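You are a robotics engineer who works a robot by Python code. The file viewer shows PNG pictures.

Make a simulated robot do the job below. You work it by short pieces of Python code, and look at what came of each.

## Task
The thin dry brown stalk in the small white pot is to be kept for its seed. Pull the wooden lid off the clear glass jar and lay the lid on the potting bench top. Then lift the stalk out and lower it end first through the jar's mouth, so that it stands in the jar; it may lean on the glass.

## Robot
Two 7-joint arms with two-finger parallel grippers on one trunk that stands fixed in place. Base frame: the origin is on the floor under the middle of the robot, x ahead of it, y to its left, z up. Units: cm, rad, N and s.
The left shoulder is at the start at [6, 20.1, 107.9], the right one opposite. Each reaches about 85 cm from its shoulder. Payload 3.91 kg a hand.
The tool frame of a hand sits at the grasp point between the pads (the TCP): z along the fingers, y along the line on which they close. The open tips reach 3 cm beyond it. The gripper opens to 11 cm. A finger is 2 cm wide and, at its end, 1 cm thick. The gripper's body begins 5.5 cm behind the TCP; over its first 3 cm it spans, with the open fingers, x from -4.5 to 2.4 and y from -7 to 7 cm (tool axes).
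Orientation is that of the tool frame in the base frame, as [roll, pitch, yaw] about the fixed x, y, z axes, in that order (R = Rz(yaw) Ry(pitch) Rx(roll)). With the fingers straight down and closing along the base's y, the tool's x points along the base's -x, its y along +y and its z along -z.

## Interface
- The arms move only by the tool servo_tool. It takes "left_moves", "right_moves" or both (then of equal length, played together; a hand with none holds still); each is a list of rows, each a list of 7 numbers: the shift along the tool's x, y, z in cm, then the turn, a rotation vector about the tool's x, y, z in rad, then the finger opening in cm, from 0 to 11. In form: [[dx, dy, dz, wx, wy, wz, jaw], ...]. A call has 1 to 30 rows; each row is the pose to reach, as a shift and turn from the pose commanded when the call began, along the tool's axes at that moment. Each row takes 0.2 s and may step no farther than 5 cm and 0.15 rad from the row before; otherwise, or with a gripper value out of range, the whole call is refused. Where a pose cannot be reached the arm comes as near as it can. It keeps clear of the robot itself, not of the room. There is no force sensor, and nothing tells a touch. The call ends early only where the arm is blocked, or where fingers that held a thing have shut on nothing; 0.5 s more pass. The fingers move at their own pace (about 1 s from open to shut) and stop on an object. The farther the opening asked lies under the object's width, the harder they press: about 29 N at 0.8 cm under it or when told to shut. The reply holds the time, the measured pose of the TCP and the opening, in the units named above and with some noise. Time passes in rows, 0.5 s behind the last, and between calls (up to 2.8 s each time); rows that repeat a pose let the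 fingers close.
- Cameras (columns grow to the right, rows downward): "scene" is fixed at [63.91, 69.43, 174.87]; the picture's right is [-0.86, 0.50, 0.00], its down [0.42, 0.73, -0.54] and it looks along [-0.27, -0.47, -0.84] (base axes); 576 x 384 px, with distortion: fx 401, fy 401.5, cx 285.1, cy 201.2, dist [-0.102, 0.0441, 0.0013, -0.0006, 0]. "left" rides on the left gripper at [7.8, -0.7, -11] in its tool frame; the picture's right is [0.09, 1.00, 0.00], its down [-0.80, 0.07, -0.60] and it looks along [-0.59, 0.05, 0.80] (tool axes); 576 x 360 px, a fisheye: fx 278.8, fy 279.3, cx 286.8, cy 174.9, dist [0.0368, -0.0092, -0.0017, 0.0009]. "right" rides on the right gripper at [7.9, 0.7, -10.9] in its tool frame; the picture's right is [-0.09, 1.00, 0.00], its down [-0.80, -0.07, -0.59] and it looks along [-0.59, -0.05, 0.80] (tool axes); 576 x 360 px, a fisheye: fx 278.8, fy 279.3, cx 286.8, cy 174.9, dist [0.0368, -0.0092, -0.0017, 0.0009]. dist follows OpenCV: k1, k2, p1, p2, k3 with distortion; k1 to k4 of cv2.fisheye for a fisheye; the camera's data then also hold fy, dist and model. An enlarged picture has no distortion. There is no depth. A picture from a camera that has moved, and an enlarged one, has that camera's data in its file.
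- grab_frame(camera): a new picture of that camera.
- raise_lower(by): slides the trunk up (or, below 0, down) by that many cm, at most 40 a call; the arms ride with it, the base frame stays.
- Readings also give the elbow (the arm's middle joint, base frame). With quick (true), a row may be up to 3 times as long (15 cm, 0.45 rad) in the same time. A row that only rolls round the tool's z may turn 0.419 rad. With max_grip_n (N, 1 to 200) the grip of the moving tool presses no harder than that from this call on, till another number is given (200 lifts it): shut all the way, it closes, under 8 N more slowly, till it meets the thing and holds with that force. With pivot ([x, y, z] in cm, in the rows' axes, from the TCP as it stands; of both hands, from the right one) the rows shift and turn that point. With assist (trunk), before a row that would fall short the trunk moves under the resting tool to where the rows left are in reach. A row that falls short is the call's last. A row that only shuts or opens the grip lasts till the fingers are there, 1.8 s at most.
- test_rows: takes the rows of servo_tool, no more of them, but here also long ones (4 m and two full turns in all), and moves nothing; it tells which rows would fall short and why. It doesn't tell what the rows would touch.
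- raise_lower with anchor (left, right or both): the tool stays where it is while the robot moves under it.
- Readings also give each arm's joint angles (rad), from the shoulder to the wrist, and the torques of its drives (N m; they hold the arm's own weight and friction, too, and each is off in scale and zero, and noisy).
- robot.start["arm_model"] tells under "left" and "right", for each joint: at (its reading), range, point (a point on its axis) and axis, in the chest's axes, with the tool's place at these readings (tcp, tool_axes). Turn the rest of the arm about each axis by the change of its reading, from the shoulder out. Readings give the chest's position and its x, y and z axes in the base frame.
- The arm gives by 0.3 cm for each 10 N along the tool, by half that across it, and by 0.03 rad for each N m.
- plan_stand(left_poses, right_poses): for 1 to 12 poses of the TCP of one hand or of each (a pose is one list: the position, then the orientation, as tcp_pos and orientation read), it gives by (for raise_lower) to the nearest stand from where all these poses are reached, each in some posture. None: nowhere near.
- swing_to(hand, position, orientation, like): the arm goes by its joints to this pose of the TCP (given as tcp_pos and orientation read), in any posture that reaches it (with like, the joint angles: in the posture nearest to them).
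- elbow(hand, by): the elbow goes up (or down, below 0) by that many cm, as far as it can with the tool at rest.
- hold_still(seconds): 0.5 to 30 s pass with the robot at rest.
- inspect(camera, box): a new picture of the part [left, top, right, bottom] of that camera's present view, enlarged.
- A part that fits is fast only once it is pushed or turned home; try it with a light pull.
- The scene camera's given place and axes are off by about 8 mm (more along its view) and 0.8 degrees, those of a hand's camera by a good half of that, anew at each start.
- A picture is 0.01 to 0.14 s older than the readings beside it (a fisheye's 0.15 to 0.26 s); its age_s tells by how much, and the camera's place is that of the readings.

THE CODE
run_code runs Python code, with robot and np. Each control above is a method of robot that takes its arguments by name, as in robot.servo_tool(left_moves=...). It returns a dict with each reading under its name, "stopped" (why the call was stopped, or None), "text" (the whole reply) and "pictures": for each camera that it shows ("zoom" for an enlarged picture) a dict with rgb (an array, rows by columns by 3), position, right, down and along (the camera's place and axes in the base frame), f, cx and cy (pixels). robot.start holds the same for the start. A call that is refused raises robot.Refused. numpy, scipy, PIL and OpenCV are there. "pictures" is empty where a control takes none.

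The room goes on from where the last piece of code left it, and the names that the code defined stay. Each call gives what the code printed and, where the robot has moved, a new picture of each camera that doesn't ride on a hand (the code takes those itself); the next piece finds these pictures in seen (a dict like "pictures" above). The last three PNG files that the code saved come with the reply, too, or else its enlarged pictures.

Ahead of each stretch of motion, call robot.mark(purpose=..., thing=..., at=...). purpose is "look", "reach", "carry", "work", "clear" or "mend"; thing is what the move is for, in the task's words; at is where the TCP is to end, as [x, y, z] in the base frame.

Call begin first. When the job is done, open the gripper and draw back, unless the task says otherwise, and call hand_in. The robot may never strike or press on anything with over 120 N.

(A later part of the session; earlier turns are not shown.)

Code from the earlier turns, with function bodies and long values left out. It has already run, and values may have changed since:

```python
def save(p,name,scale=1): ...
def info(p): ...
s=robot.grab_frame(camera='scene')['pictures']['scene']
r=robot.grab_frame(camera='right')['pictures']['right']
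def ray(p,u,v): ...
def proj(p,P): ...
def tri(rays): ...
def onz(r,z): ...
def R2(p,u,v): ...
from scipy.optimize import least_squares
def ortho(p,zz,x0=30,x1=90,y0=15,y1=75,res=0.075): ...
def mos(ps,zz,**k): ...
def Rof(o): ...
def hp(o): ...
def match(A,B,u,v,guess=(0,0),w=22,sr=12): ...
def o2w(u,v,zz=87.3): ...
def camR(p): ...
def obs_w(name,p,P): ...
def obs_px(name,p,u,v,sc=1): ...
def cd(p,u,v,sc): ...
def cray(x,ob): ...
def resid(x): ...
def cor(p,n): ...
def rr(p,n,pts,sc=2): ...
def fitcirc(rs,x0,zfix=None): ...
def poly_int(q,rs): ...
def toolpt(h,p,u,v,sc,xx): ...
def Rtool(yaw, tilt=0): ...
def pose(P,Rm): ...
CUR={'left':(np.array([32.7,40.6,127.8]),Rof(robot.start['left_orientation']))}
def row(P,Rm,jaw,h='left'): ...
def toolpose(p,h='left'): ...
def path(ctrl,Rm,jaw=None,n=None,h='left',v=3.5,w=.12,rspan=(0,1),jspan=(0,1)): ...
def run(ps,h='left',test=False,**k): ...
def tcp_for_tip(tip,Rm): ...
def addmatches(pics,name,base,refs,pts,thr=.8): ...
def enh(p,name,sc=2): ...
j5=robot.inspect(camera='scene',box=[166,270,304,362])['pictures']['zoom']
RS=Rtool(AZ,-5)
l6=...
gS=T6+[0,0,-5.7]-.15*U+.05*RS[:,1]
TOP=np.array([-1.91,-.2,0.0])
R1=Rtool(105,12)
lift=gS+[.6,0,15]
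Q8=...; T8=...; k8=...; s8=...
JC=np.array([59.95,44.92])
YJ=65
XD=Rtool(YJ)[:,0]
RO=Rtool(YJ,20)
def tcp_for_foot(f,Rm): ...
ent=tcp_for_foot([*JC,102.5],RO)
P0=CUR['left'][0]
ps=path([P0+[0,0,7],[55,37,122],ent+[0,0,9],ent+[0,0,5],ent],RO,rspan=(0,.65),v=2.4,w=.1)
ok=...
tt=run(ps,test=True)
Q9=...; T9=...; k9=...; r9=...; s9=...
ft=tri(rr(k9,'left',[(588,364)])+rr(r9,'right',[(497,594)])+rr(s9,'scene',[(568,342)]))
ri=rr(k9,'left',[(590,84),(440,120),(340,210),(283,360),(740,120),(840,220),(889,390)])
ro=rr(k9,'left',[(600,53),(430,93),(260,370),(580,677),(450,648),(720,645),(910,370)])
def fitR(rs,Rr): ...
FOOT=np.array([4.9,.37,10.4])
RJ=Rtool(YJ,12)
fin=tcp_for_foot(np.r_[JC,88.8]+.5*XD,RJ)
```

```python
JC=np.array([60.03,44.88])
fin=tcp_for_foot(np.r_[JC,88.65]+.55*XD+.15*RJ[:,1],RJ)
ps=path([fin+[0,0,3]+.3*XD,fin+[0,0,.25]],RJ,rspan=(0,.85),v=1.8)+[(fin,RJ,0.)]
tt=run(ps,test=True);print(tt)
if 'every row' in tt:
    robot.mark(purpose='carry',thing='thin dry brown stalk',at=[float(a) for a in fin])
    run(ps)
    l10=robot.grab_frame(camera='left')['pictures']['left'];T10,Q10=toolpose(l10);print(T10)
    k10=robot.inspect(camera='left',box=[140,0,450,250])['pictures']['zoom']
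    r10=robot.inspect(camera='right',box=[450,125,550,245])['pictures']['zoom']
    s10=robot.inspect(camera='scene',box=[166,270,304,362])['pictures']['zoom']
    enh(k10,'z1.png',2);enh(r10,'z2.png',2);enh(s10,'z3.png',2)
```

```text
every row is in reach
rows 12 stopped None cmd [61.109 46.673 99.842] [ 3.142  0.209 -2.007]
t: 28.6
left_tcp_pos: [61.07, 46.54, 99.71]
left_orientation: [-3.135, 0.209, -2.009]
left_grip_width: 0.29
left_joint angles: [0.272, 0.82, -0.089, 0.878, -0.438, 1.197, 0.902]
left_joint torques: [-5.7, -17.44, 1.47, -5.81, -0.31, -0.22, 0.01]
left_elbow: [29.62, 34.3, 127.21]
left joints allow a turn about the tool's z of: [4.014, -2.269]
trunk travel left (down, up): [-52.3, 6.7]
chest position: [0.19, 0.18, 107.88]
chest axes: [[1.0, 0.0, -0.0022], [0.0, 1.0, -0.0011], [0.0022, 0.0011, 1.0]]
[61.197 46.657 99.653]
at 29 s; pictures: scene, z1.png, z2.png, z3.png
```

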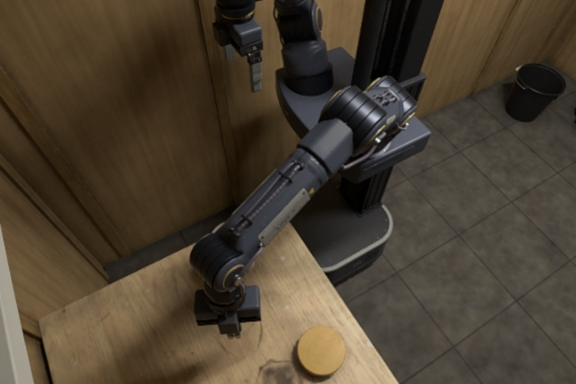

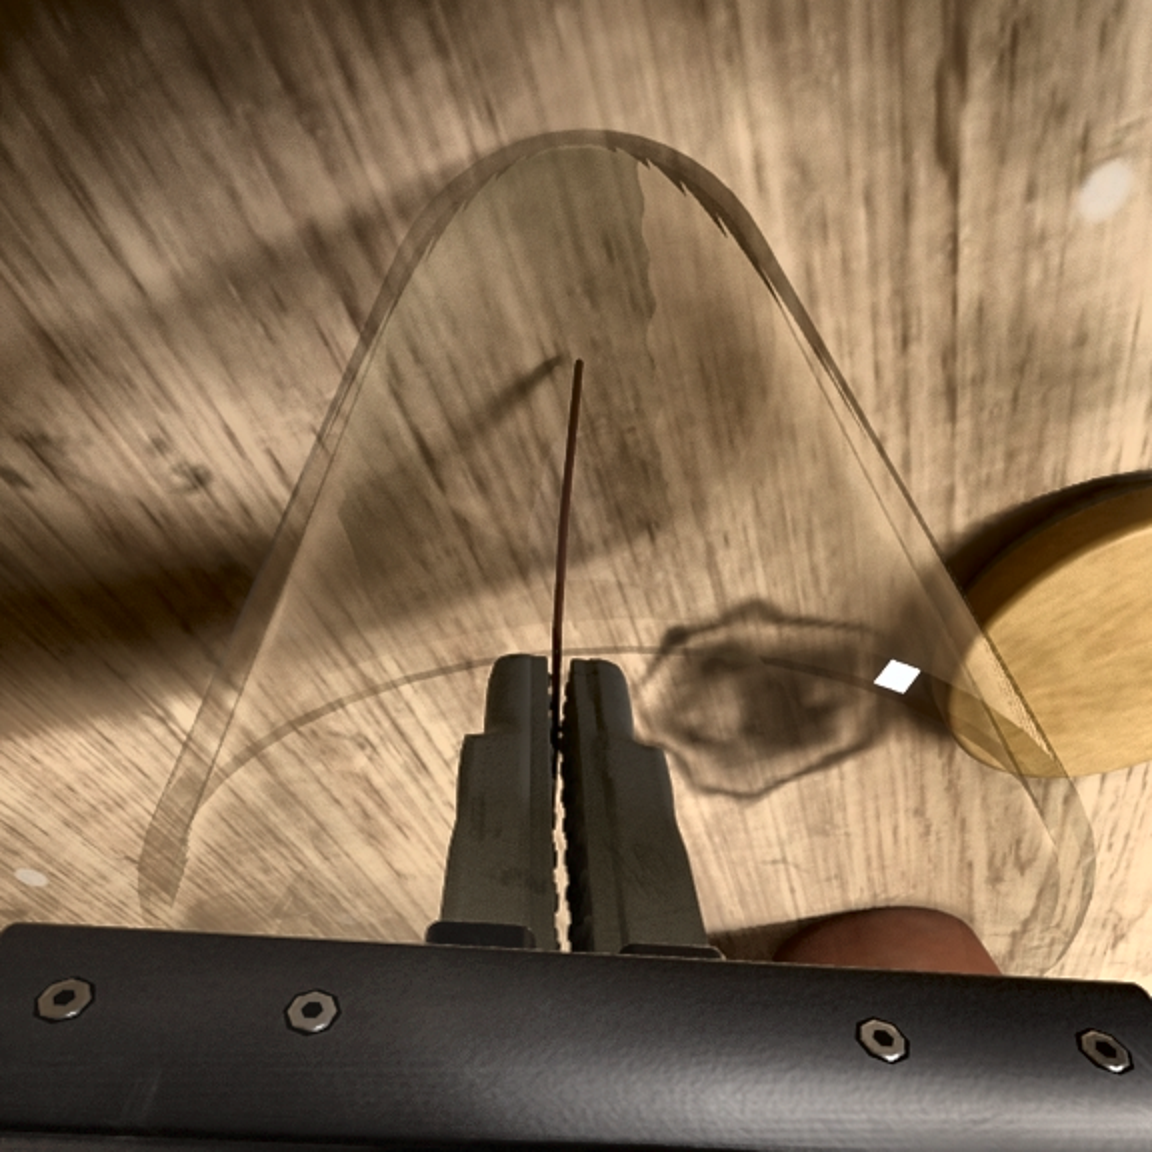

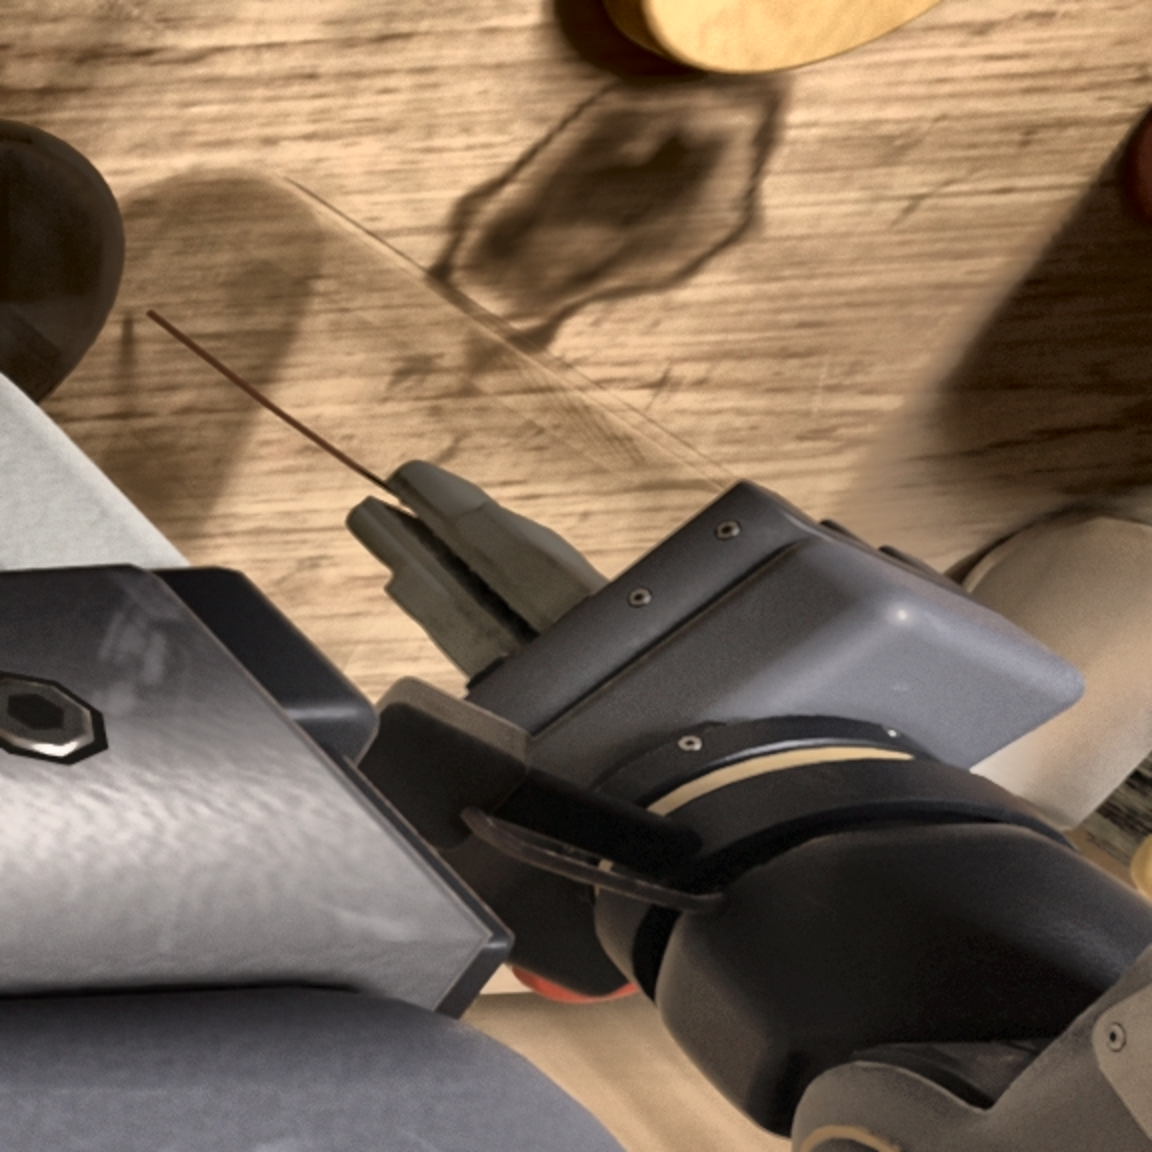

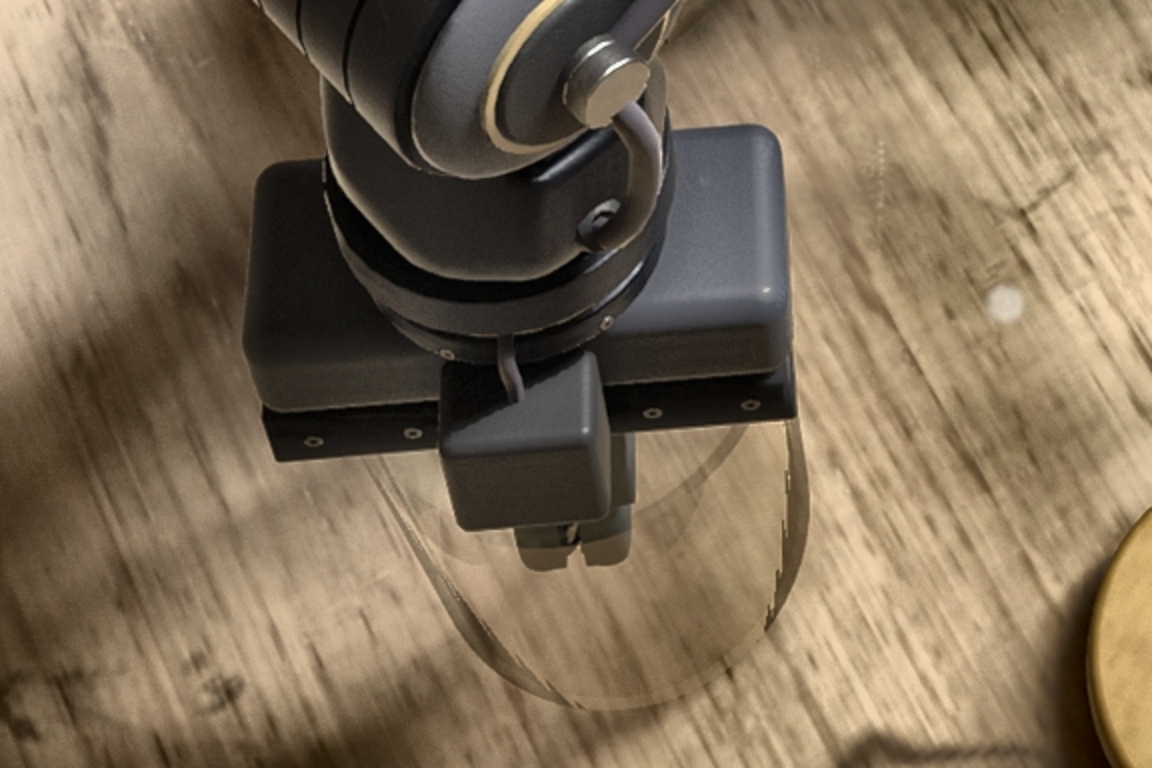

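```python
print('foot',tri(rr(k10,'left',[(579,362)])+rr(r10,'right',[(150,314)])),'shadow',tri(rr(k10,'left',[(560,358)])+rr(r10,'right',[(128,314)])))
robot.mark(purpose='clear',thing='thin dry brown stalk',at=[float(a) for a in fin])
run([(fin,RJ,1.6)])
k11=robot.inspect(camera='left',box=[140,0,450,250])['pictures']['zoom']
r11=robot.inspect(camera='right',box=[450,125,550,245])['pictures']['zoom']
s11=robot.inspect(camera='scene',box=[166,270,304,362])['pictures']['zoom']
enh(k11,'z1.png',2);enh(r11,'z2.png',2);enh(s11,'z3.png',2)
```

```text
foot (array([59.87, 44.26, 88.57]), [0.0, 0.0]) shadow (array([60.4 , 44.33, 87.64]), [0.04, 0.04])
rows 1 stopped None cmd [61.109 46.673 99.842] [ 3.142  0.209 -2.007]
t: 29.4
left_tcp_pos: [61.04, 46.55, 99.76]
left_orientation: [-3.135, 0.207, -2.009]
left_grip_width: 1.59
left_joint angles: [0.272, 0.82, -0.089, 0.876, -0.436, 1.199, 0.901]
left_joint torques: [-6.01, -17.63, 1.5, -5.89, -0.29, -0.05, 0.0]
left_elbow: [29.62, 34.3, 127.21]
left joints allow a turn about the tool's z of: [4.014, -2.269]
trunk travel left (down, up): [-52.3, 6.7]
chest position: [0.19, 0.18, 107.88]
chest axes: [[1.0, 0.0, -0.0021], [0.0, 1.0, -0.0011], [0.0021, 0.0011, 1.0]]
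at 29 s; pictures: scene, z1.png, z2.png, z3.png
```

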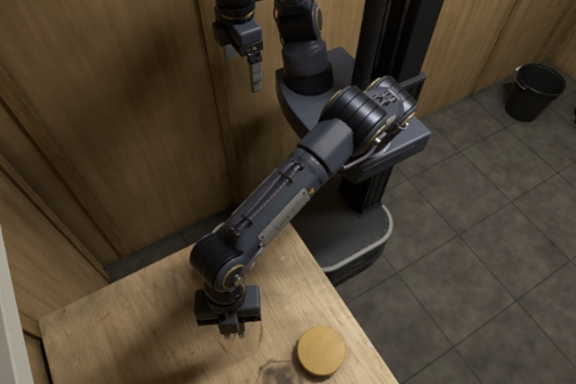

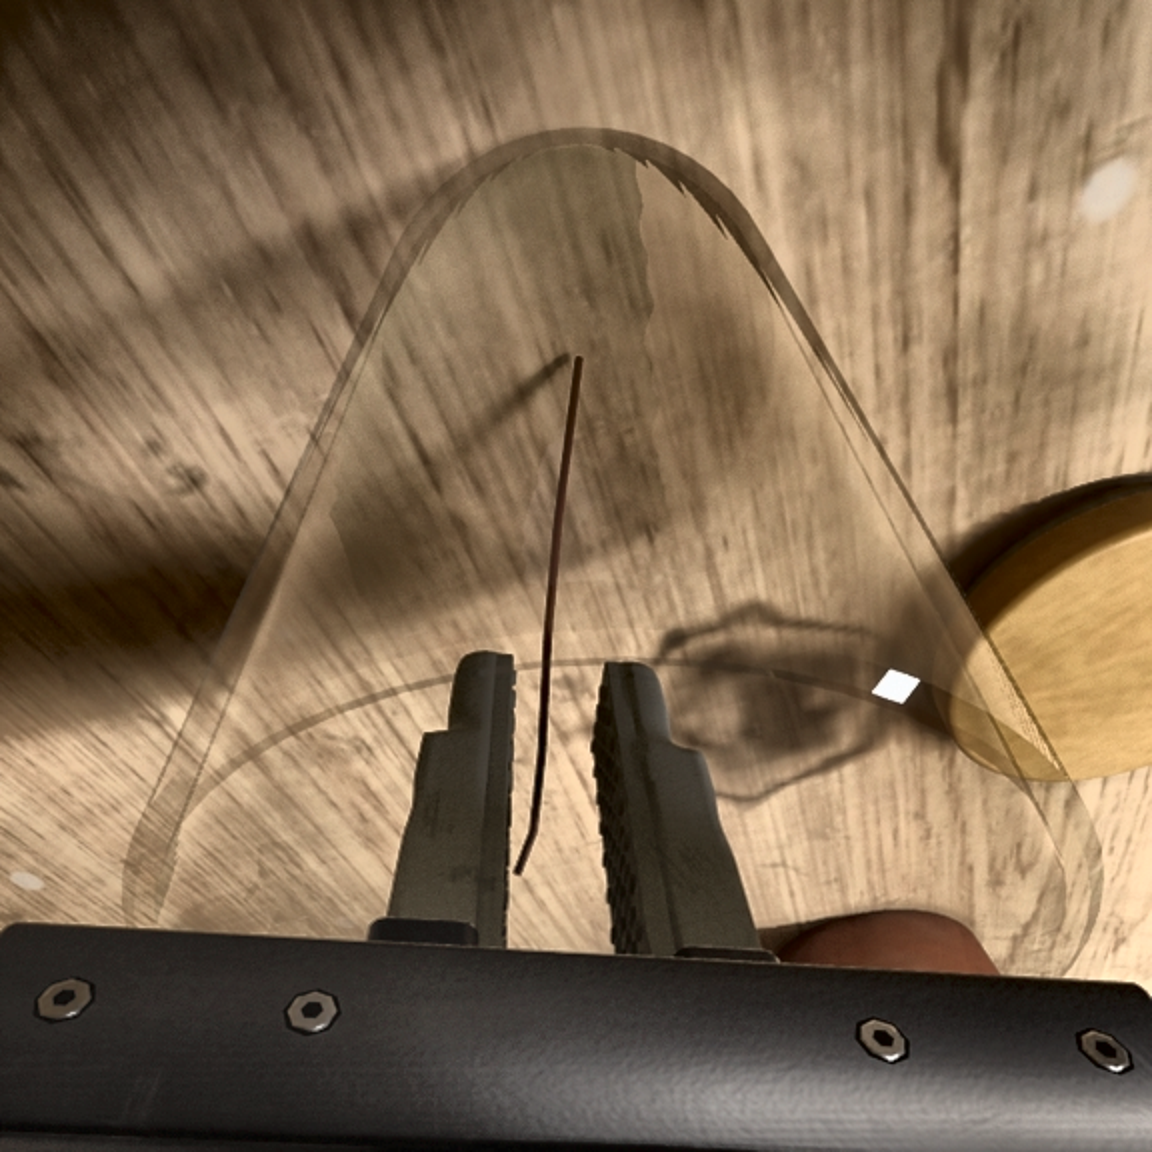

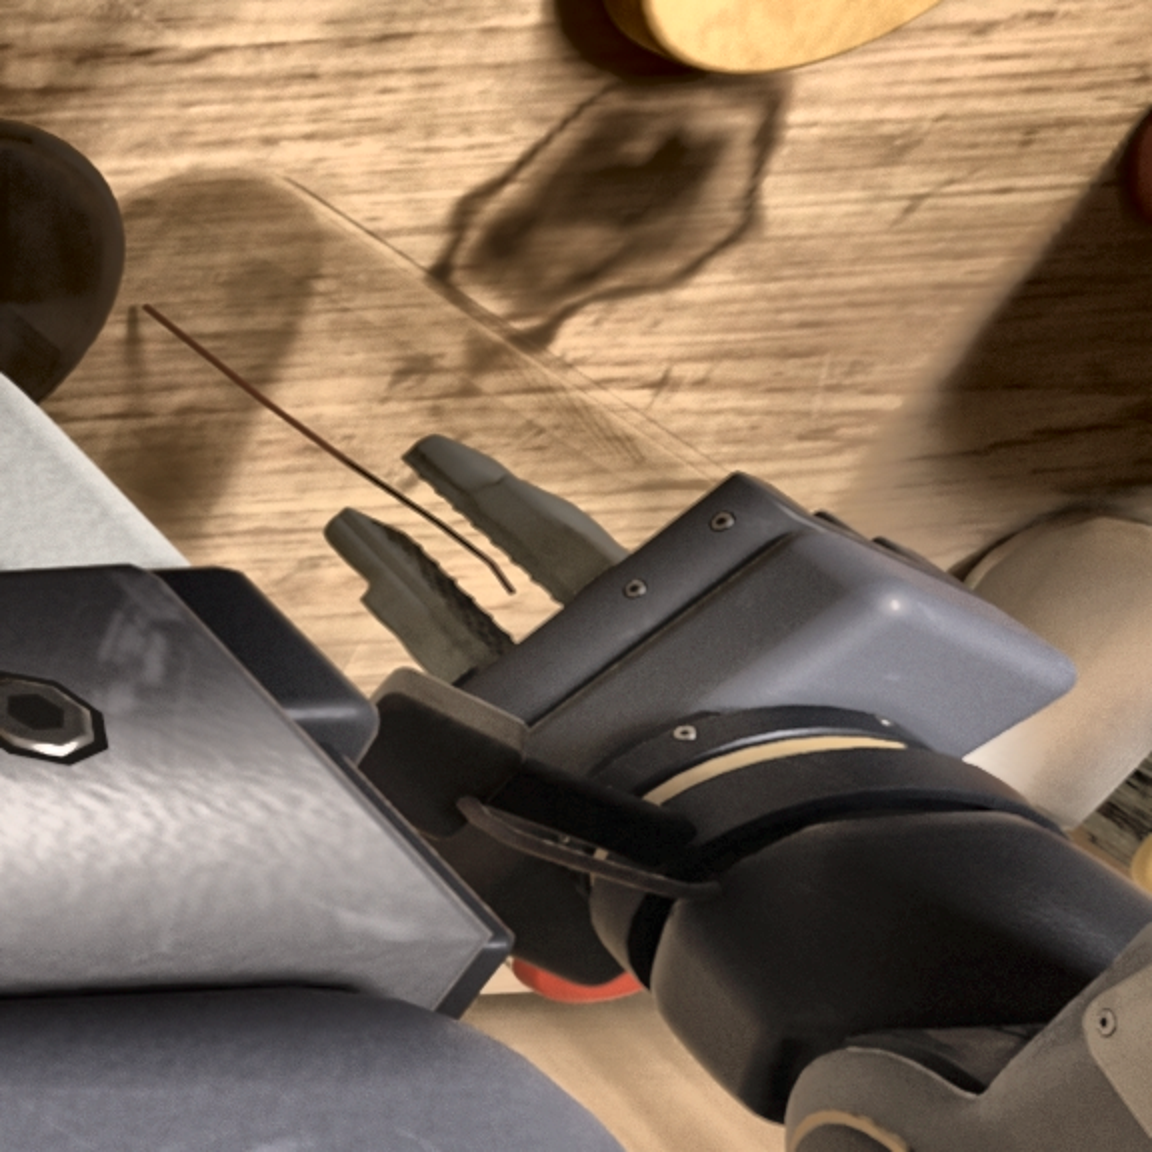

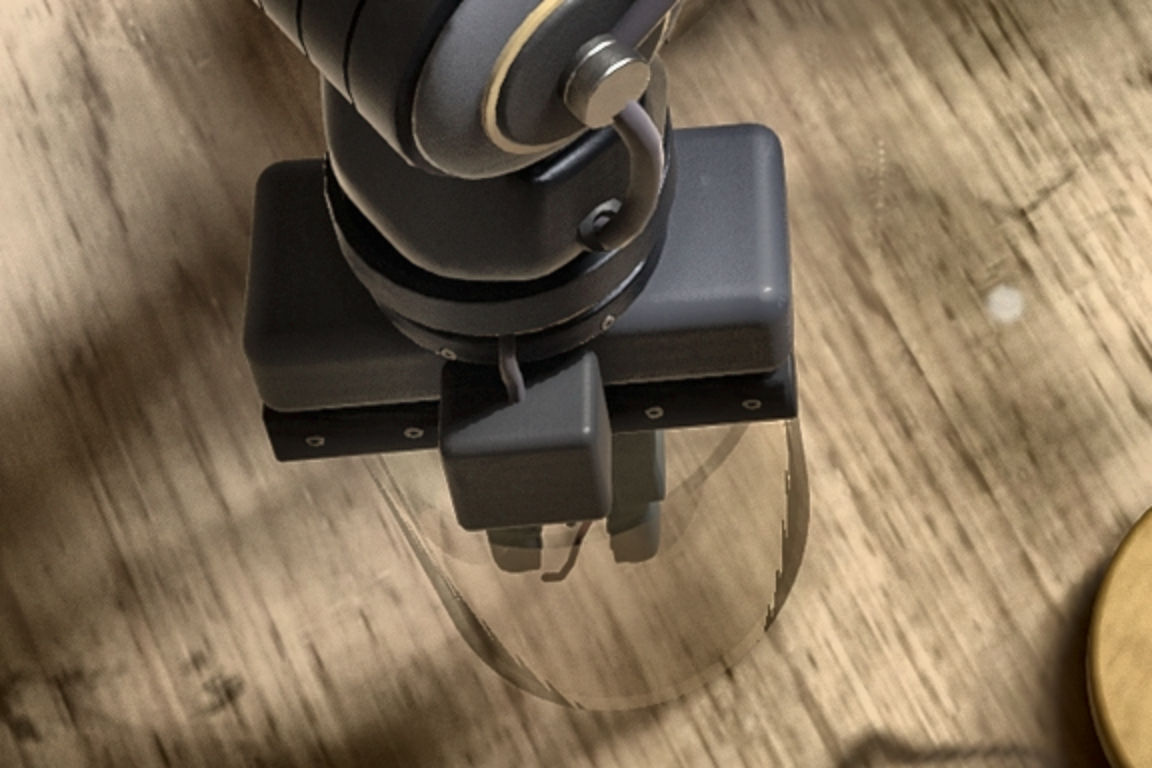

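```python
end=np.array([49.,39.,120.])
ps=path([fin-10*RJ[:,2],fin-16*RJ[:,2],fin-20*RJ[:,2],end],RJ,jaw=11,jspan=(.55,1),v=3.0)
for P,Rm,j in ps:
    t=P+3*Rm[:,2];print(t,round(j,1),'max radial',max(np.linalg.norm((P+Rm@np.array([x,y*(j/2+1),3]))[:2]-JC) for x in (-1,1) for y in (-1,1)).round(2),'side shift',((P-fin)@RJ[:,1]).round(2))
tt=run(ps,test=True);print(tt)
if 'every row' in tt:
    robot.mark(purpose='clear',thing='clear glass jar',at=[float(a) for a in end])
    run(ps)
    l12=robot.grab_frame(camera='left')['pictures']['left']
    k12=robot.inspect(camera='left',box=[120,0,330,170])['pictures']['zoom']
    s12=robot.inspect(camera='scene',box=[166,270,304,362])['pictures']['zoom']
    save(l12,'z1.png',2);enh(k12,'z2.png',2);enh(s12,'z3.png',2)
```

```text
[61.333 47.154 97.344] 1.6 max radial 4.12 side shift 0.0
[61.215 46.902 98.653] 1.6 max radial 3.88 side shift 0.0
[ 61.018  46.481 100.836] 1.6 max radial 3.49 side shift 0.0
[ 60.753  45.935 103.645] 1.6 max radial 3.01 side shift 0.01
[ 60.439  45.368 106.473] 1.6 max radial 2.53 side shift 0.06
[ 59.991  44.756 109.273] 1.6 max radial 2.13 side shift 0.2
[ 59.203  44.037 111.966] 1.6 max radial 3.04 side shift 0.61
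[ 57.731  43.127 114.275] 3.8 max radial 5.51 side shift 1.56
[ 55.521  42.07  115.801] 5.9 max radial 8.74 side shift 3.12
[ 52.981  41.007 116.605] 8.0 max radial 12.3 side shift 4.97
[ 50.927  40.199 116.928] 9.7 max radial 15.13 side shift 6.49
[ 49.68   39.723 117.039] 10.7 max radial 16.84 side shift 7.42
[ 49.264  39.565 117.066] 11.0 max radial 17.42 side shift 7.73
every row is in reach
rows 13 stopped None cmd [ 49.  39. 120.] [-3.142  0.209 -2.007]
t: 32.5
left_tcp_pos: [48.74, 39.12, 119.95]
left_orientation: [-3.137, 0.213, -2.009]
left_grip_width: 11.01
left_joint angles: [-0.007, 0.293, -0.113, 1.178, -0.494, 1.511, 1.007]
left_joint torques: [-3.13, -9.94, 2.01, -5.87, -0.2, -0.09, -0.07]
left_elbow: [16.05, 31.25, 138.19]
left joints allow a turn about the tool's z of: [4.189, -2.094]
trunk travel left (down, up): [-52.3, 6.7]
chest position: [0.15, 0.16, 107.88]
chest axes: [[1.0, 0.0, -0.0017], [0.0, 1.0, -0.0009], [0.0017, 0.0009, 1.0]]
at 32 s; pictures: scene, z1.png, z2.png, z3.png
```

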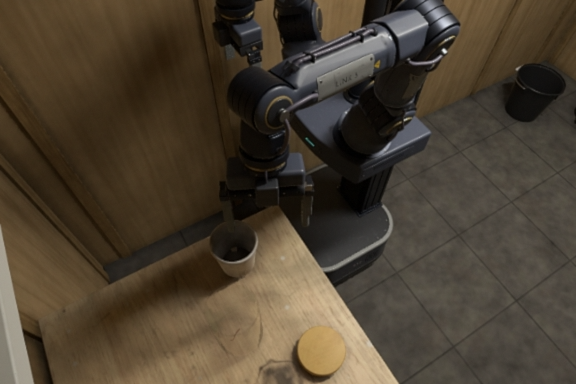

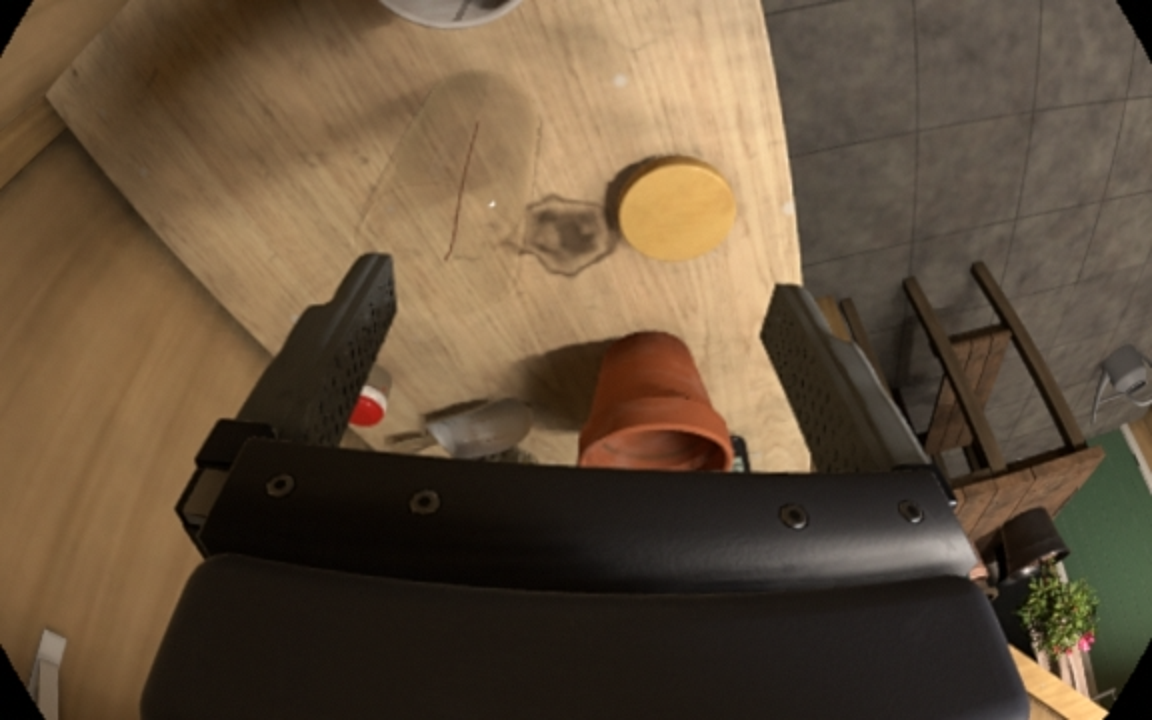

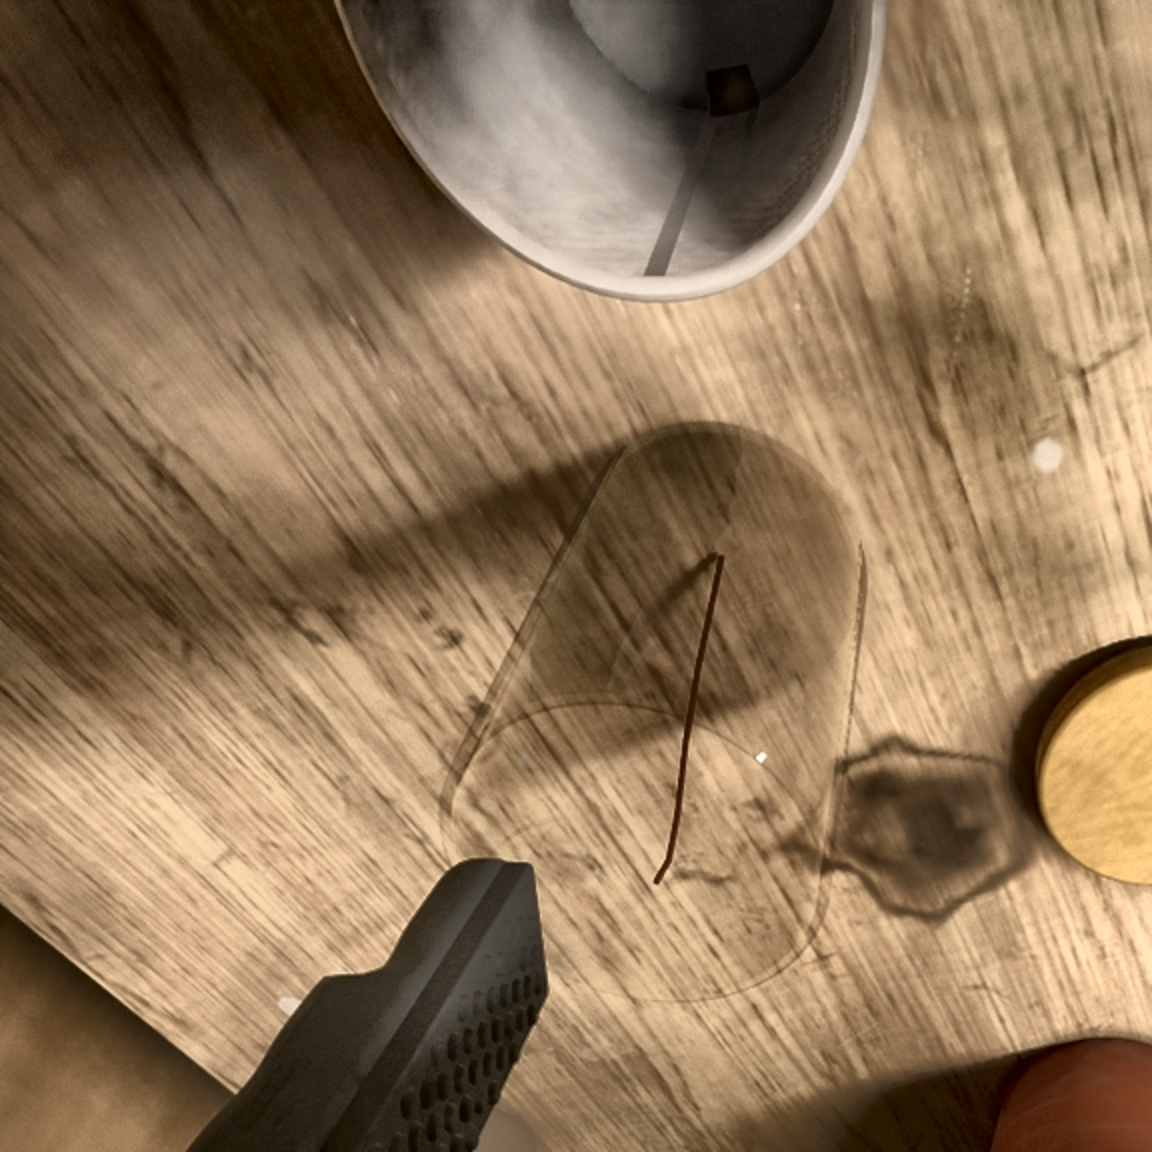

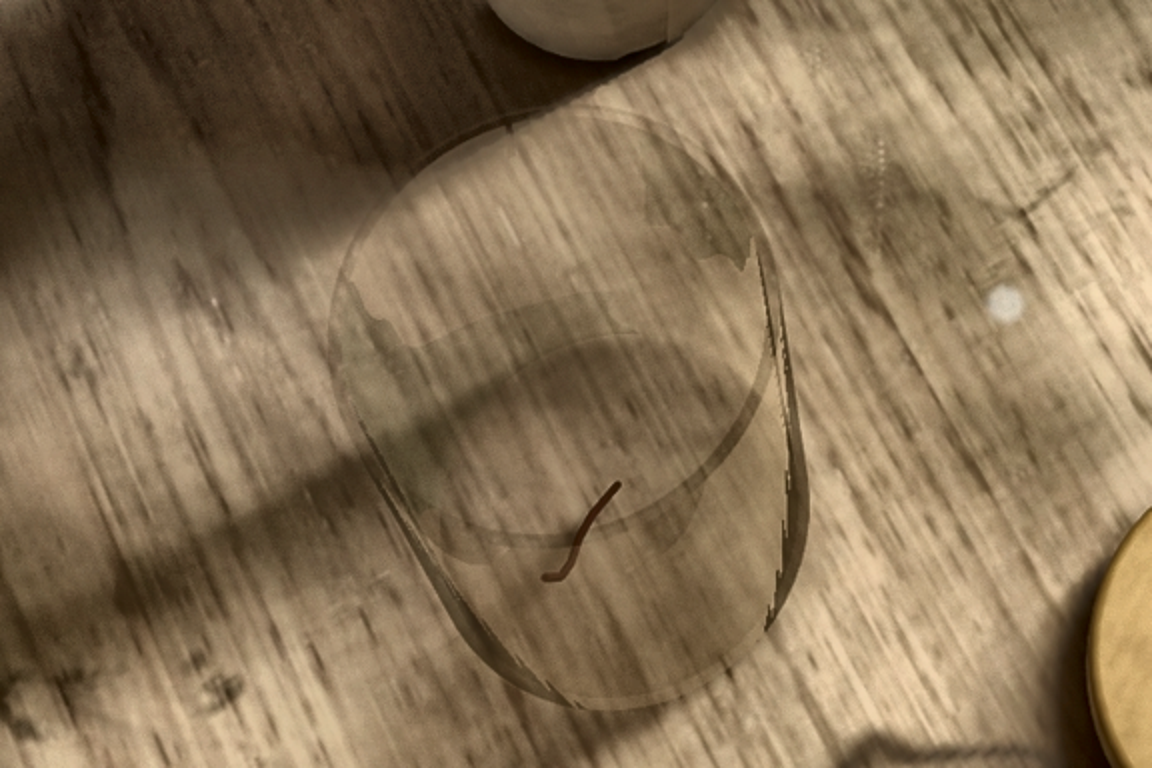

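```python
a=tri(rr(k12,'left',[(721,557)])+rr(s12,'scene',[(618,484)]));b=tri(rr(k12,'left',[(657,882)])+rr(s12,'scene',[(544,578)]))
d=b[0]-a[0];print(a,b,'length',np.linalg.norm(d),'lean',np.degrees(np.arctan2(np.hypot(*d[:2]),d[2])),'radial',np.linalg.norm(a[0][:2]-JC),np.linalg.norm(b[0][:2]-JC))
```

```text
(array([59.63, 44.19, 88.48]), [0.0, 0.0]) (array([62.47, 48.51, 99.66]), [0.04, 0.04]) length 12.317483509223782 lean 24.817007429572627 radial 0.7975587752636201 4.373842704076126
at 32 s; pictures: none, as the robot has not moved
```

Request:
hand_in()

```text
Handed in.
```

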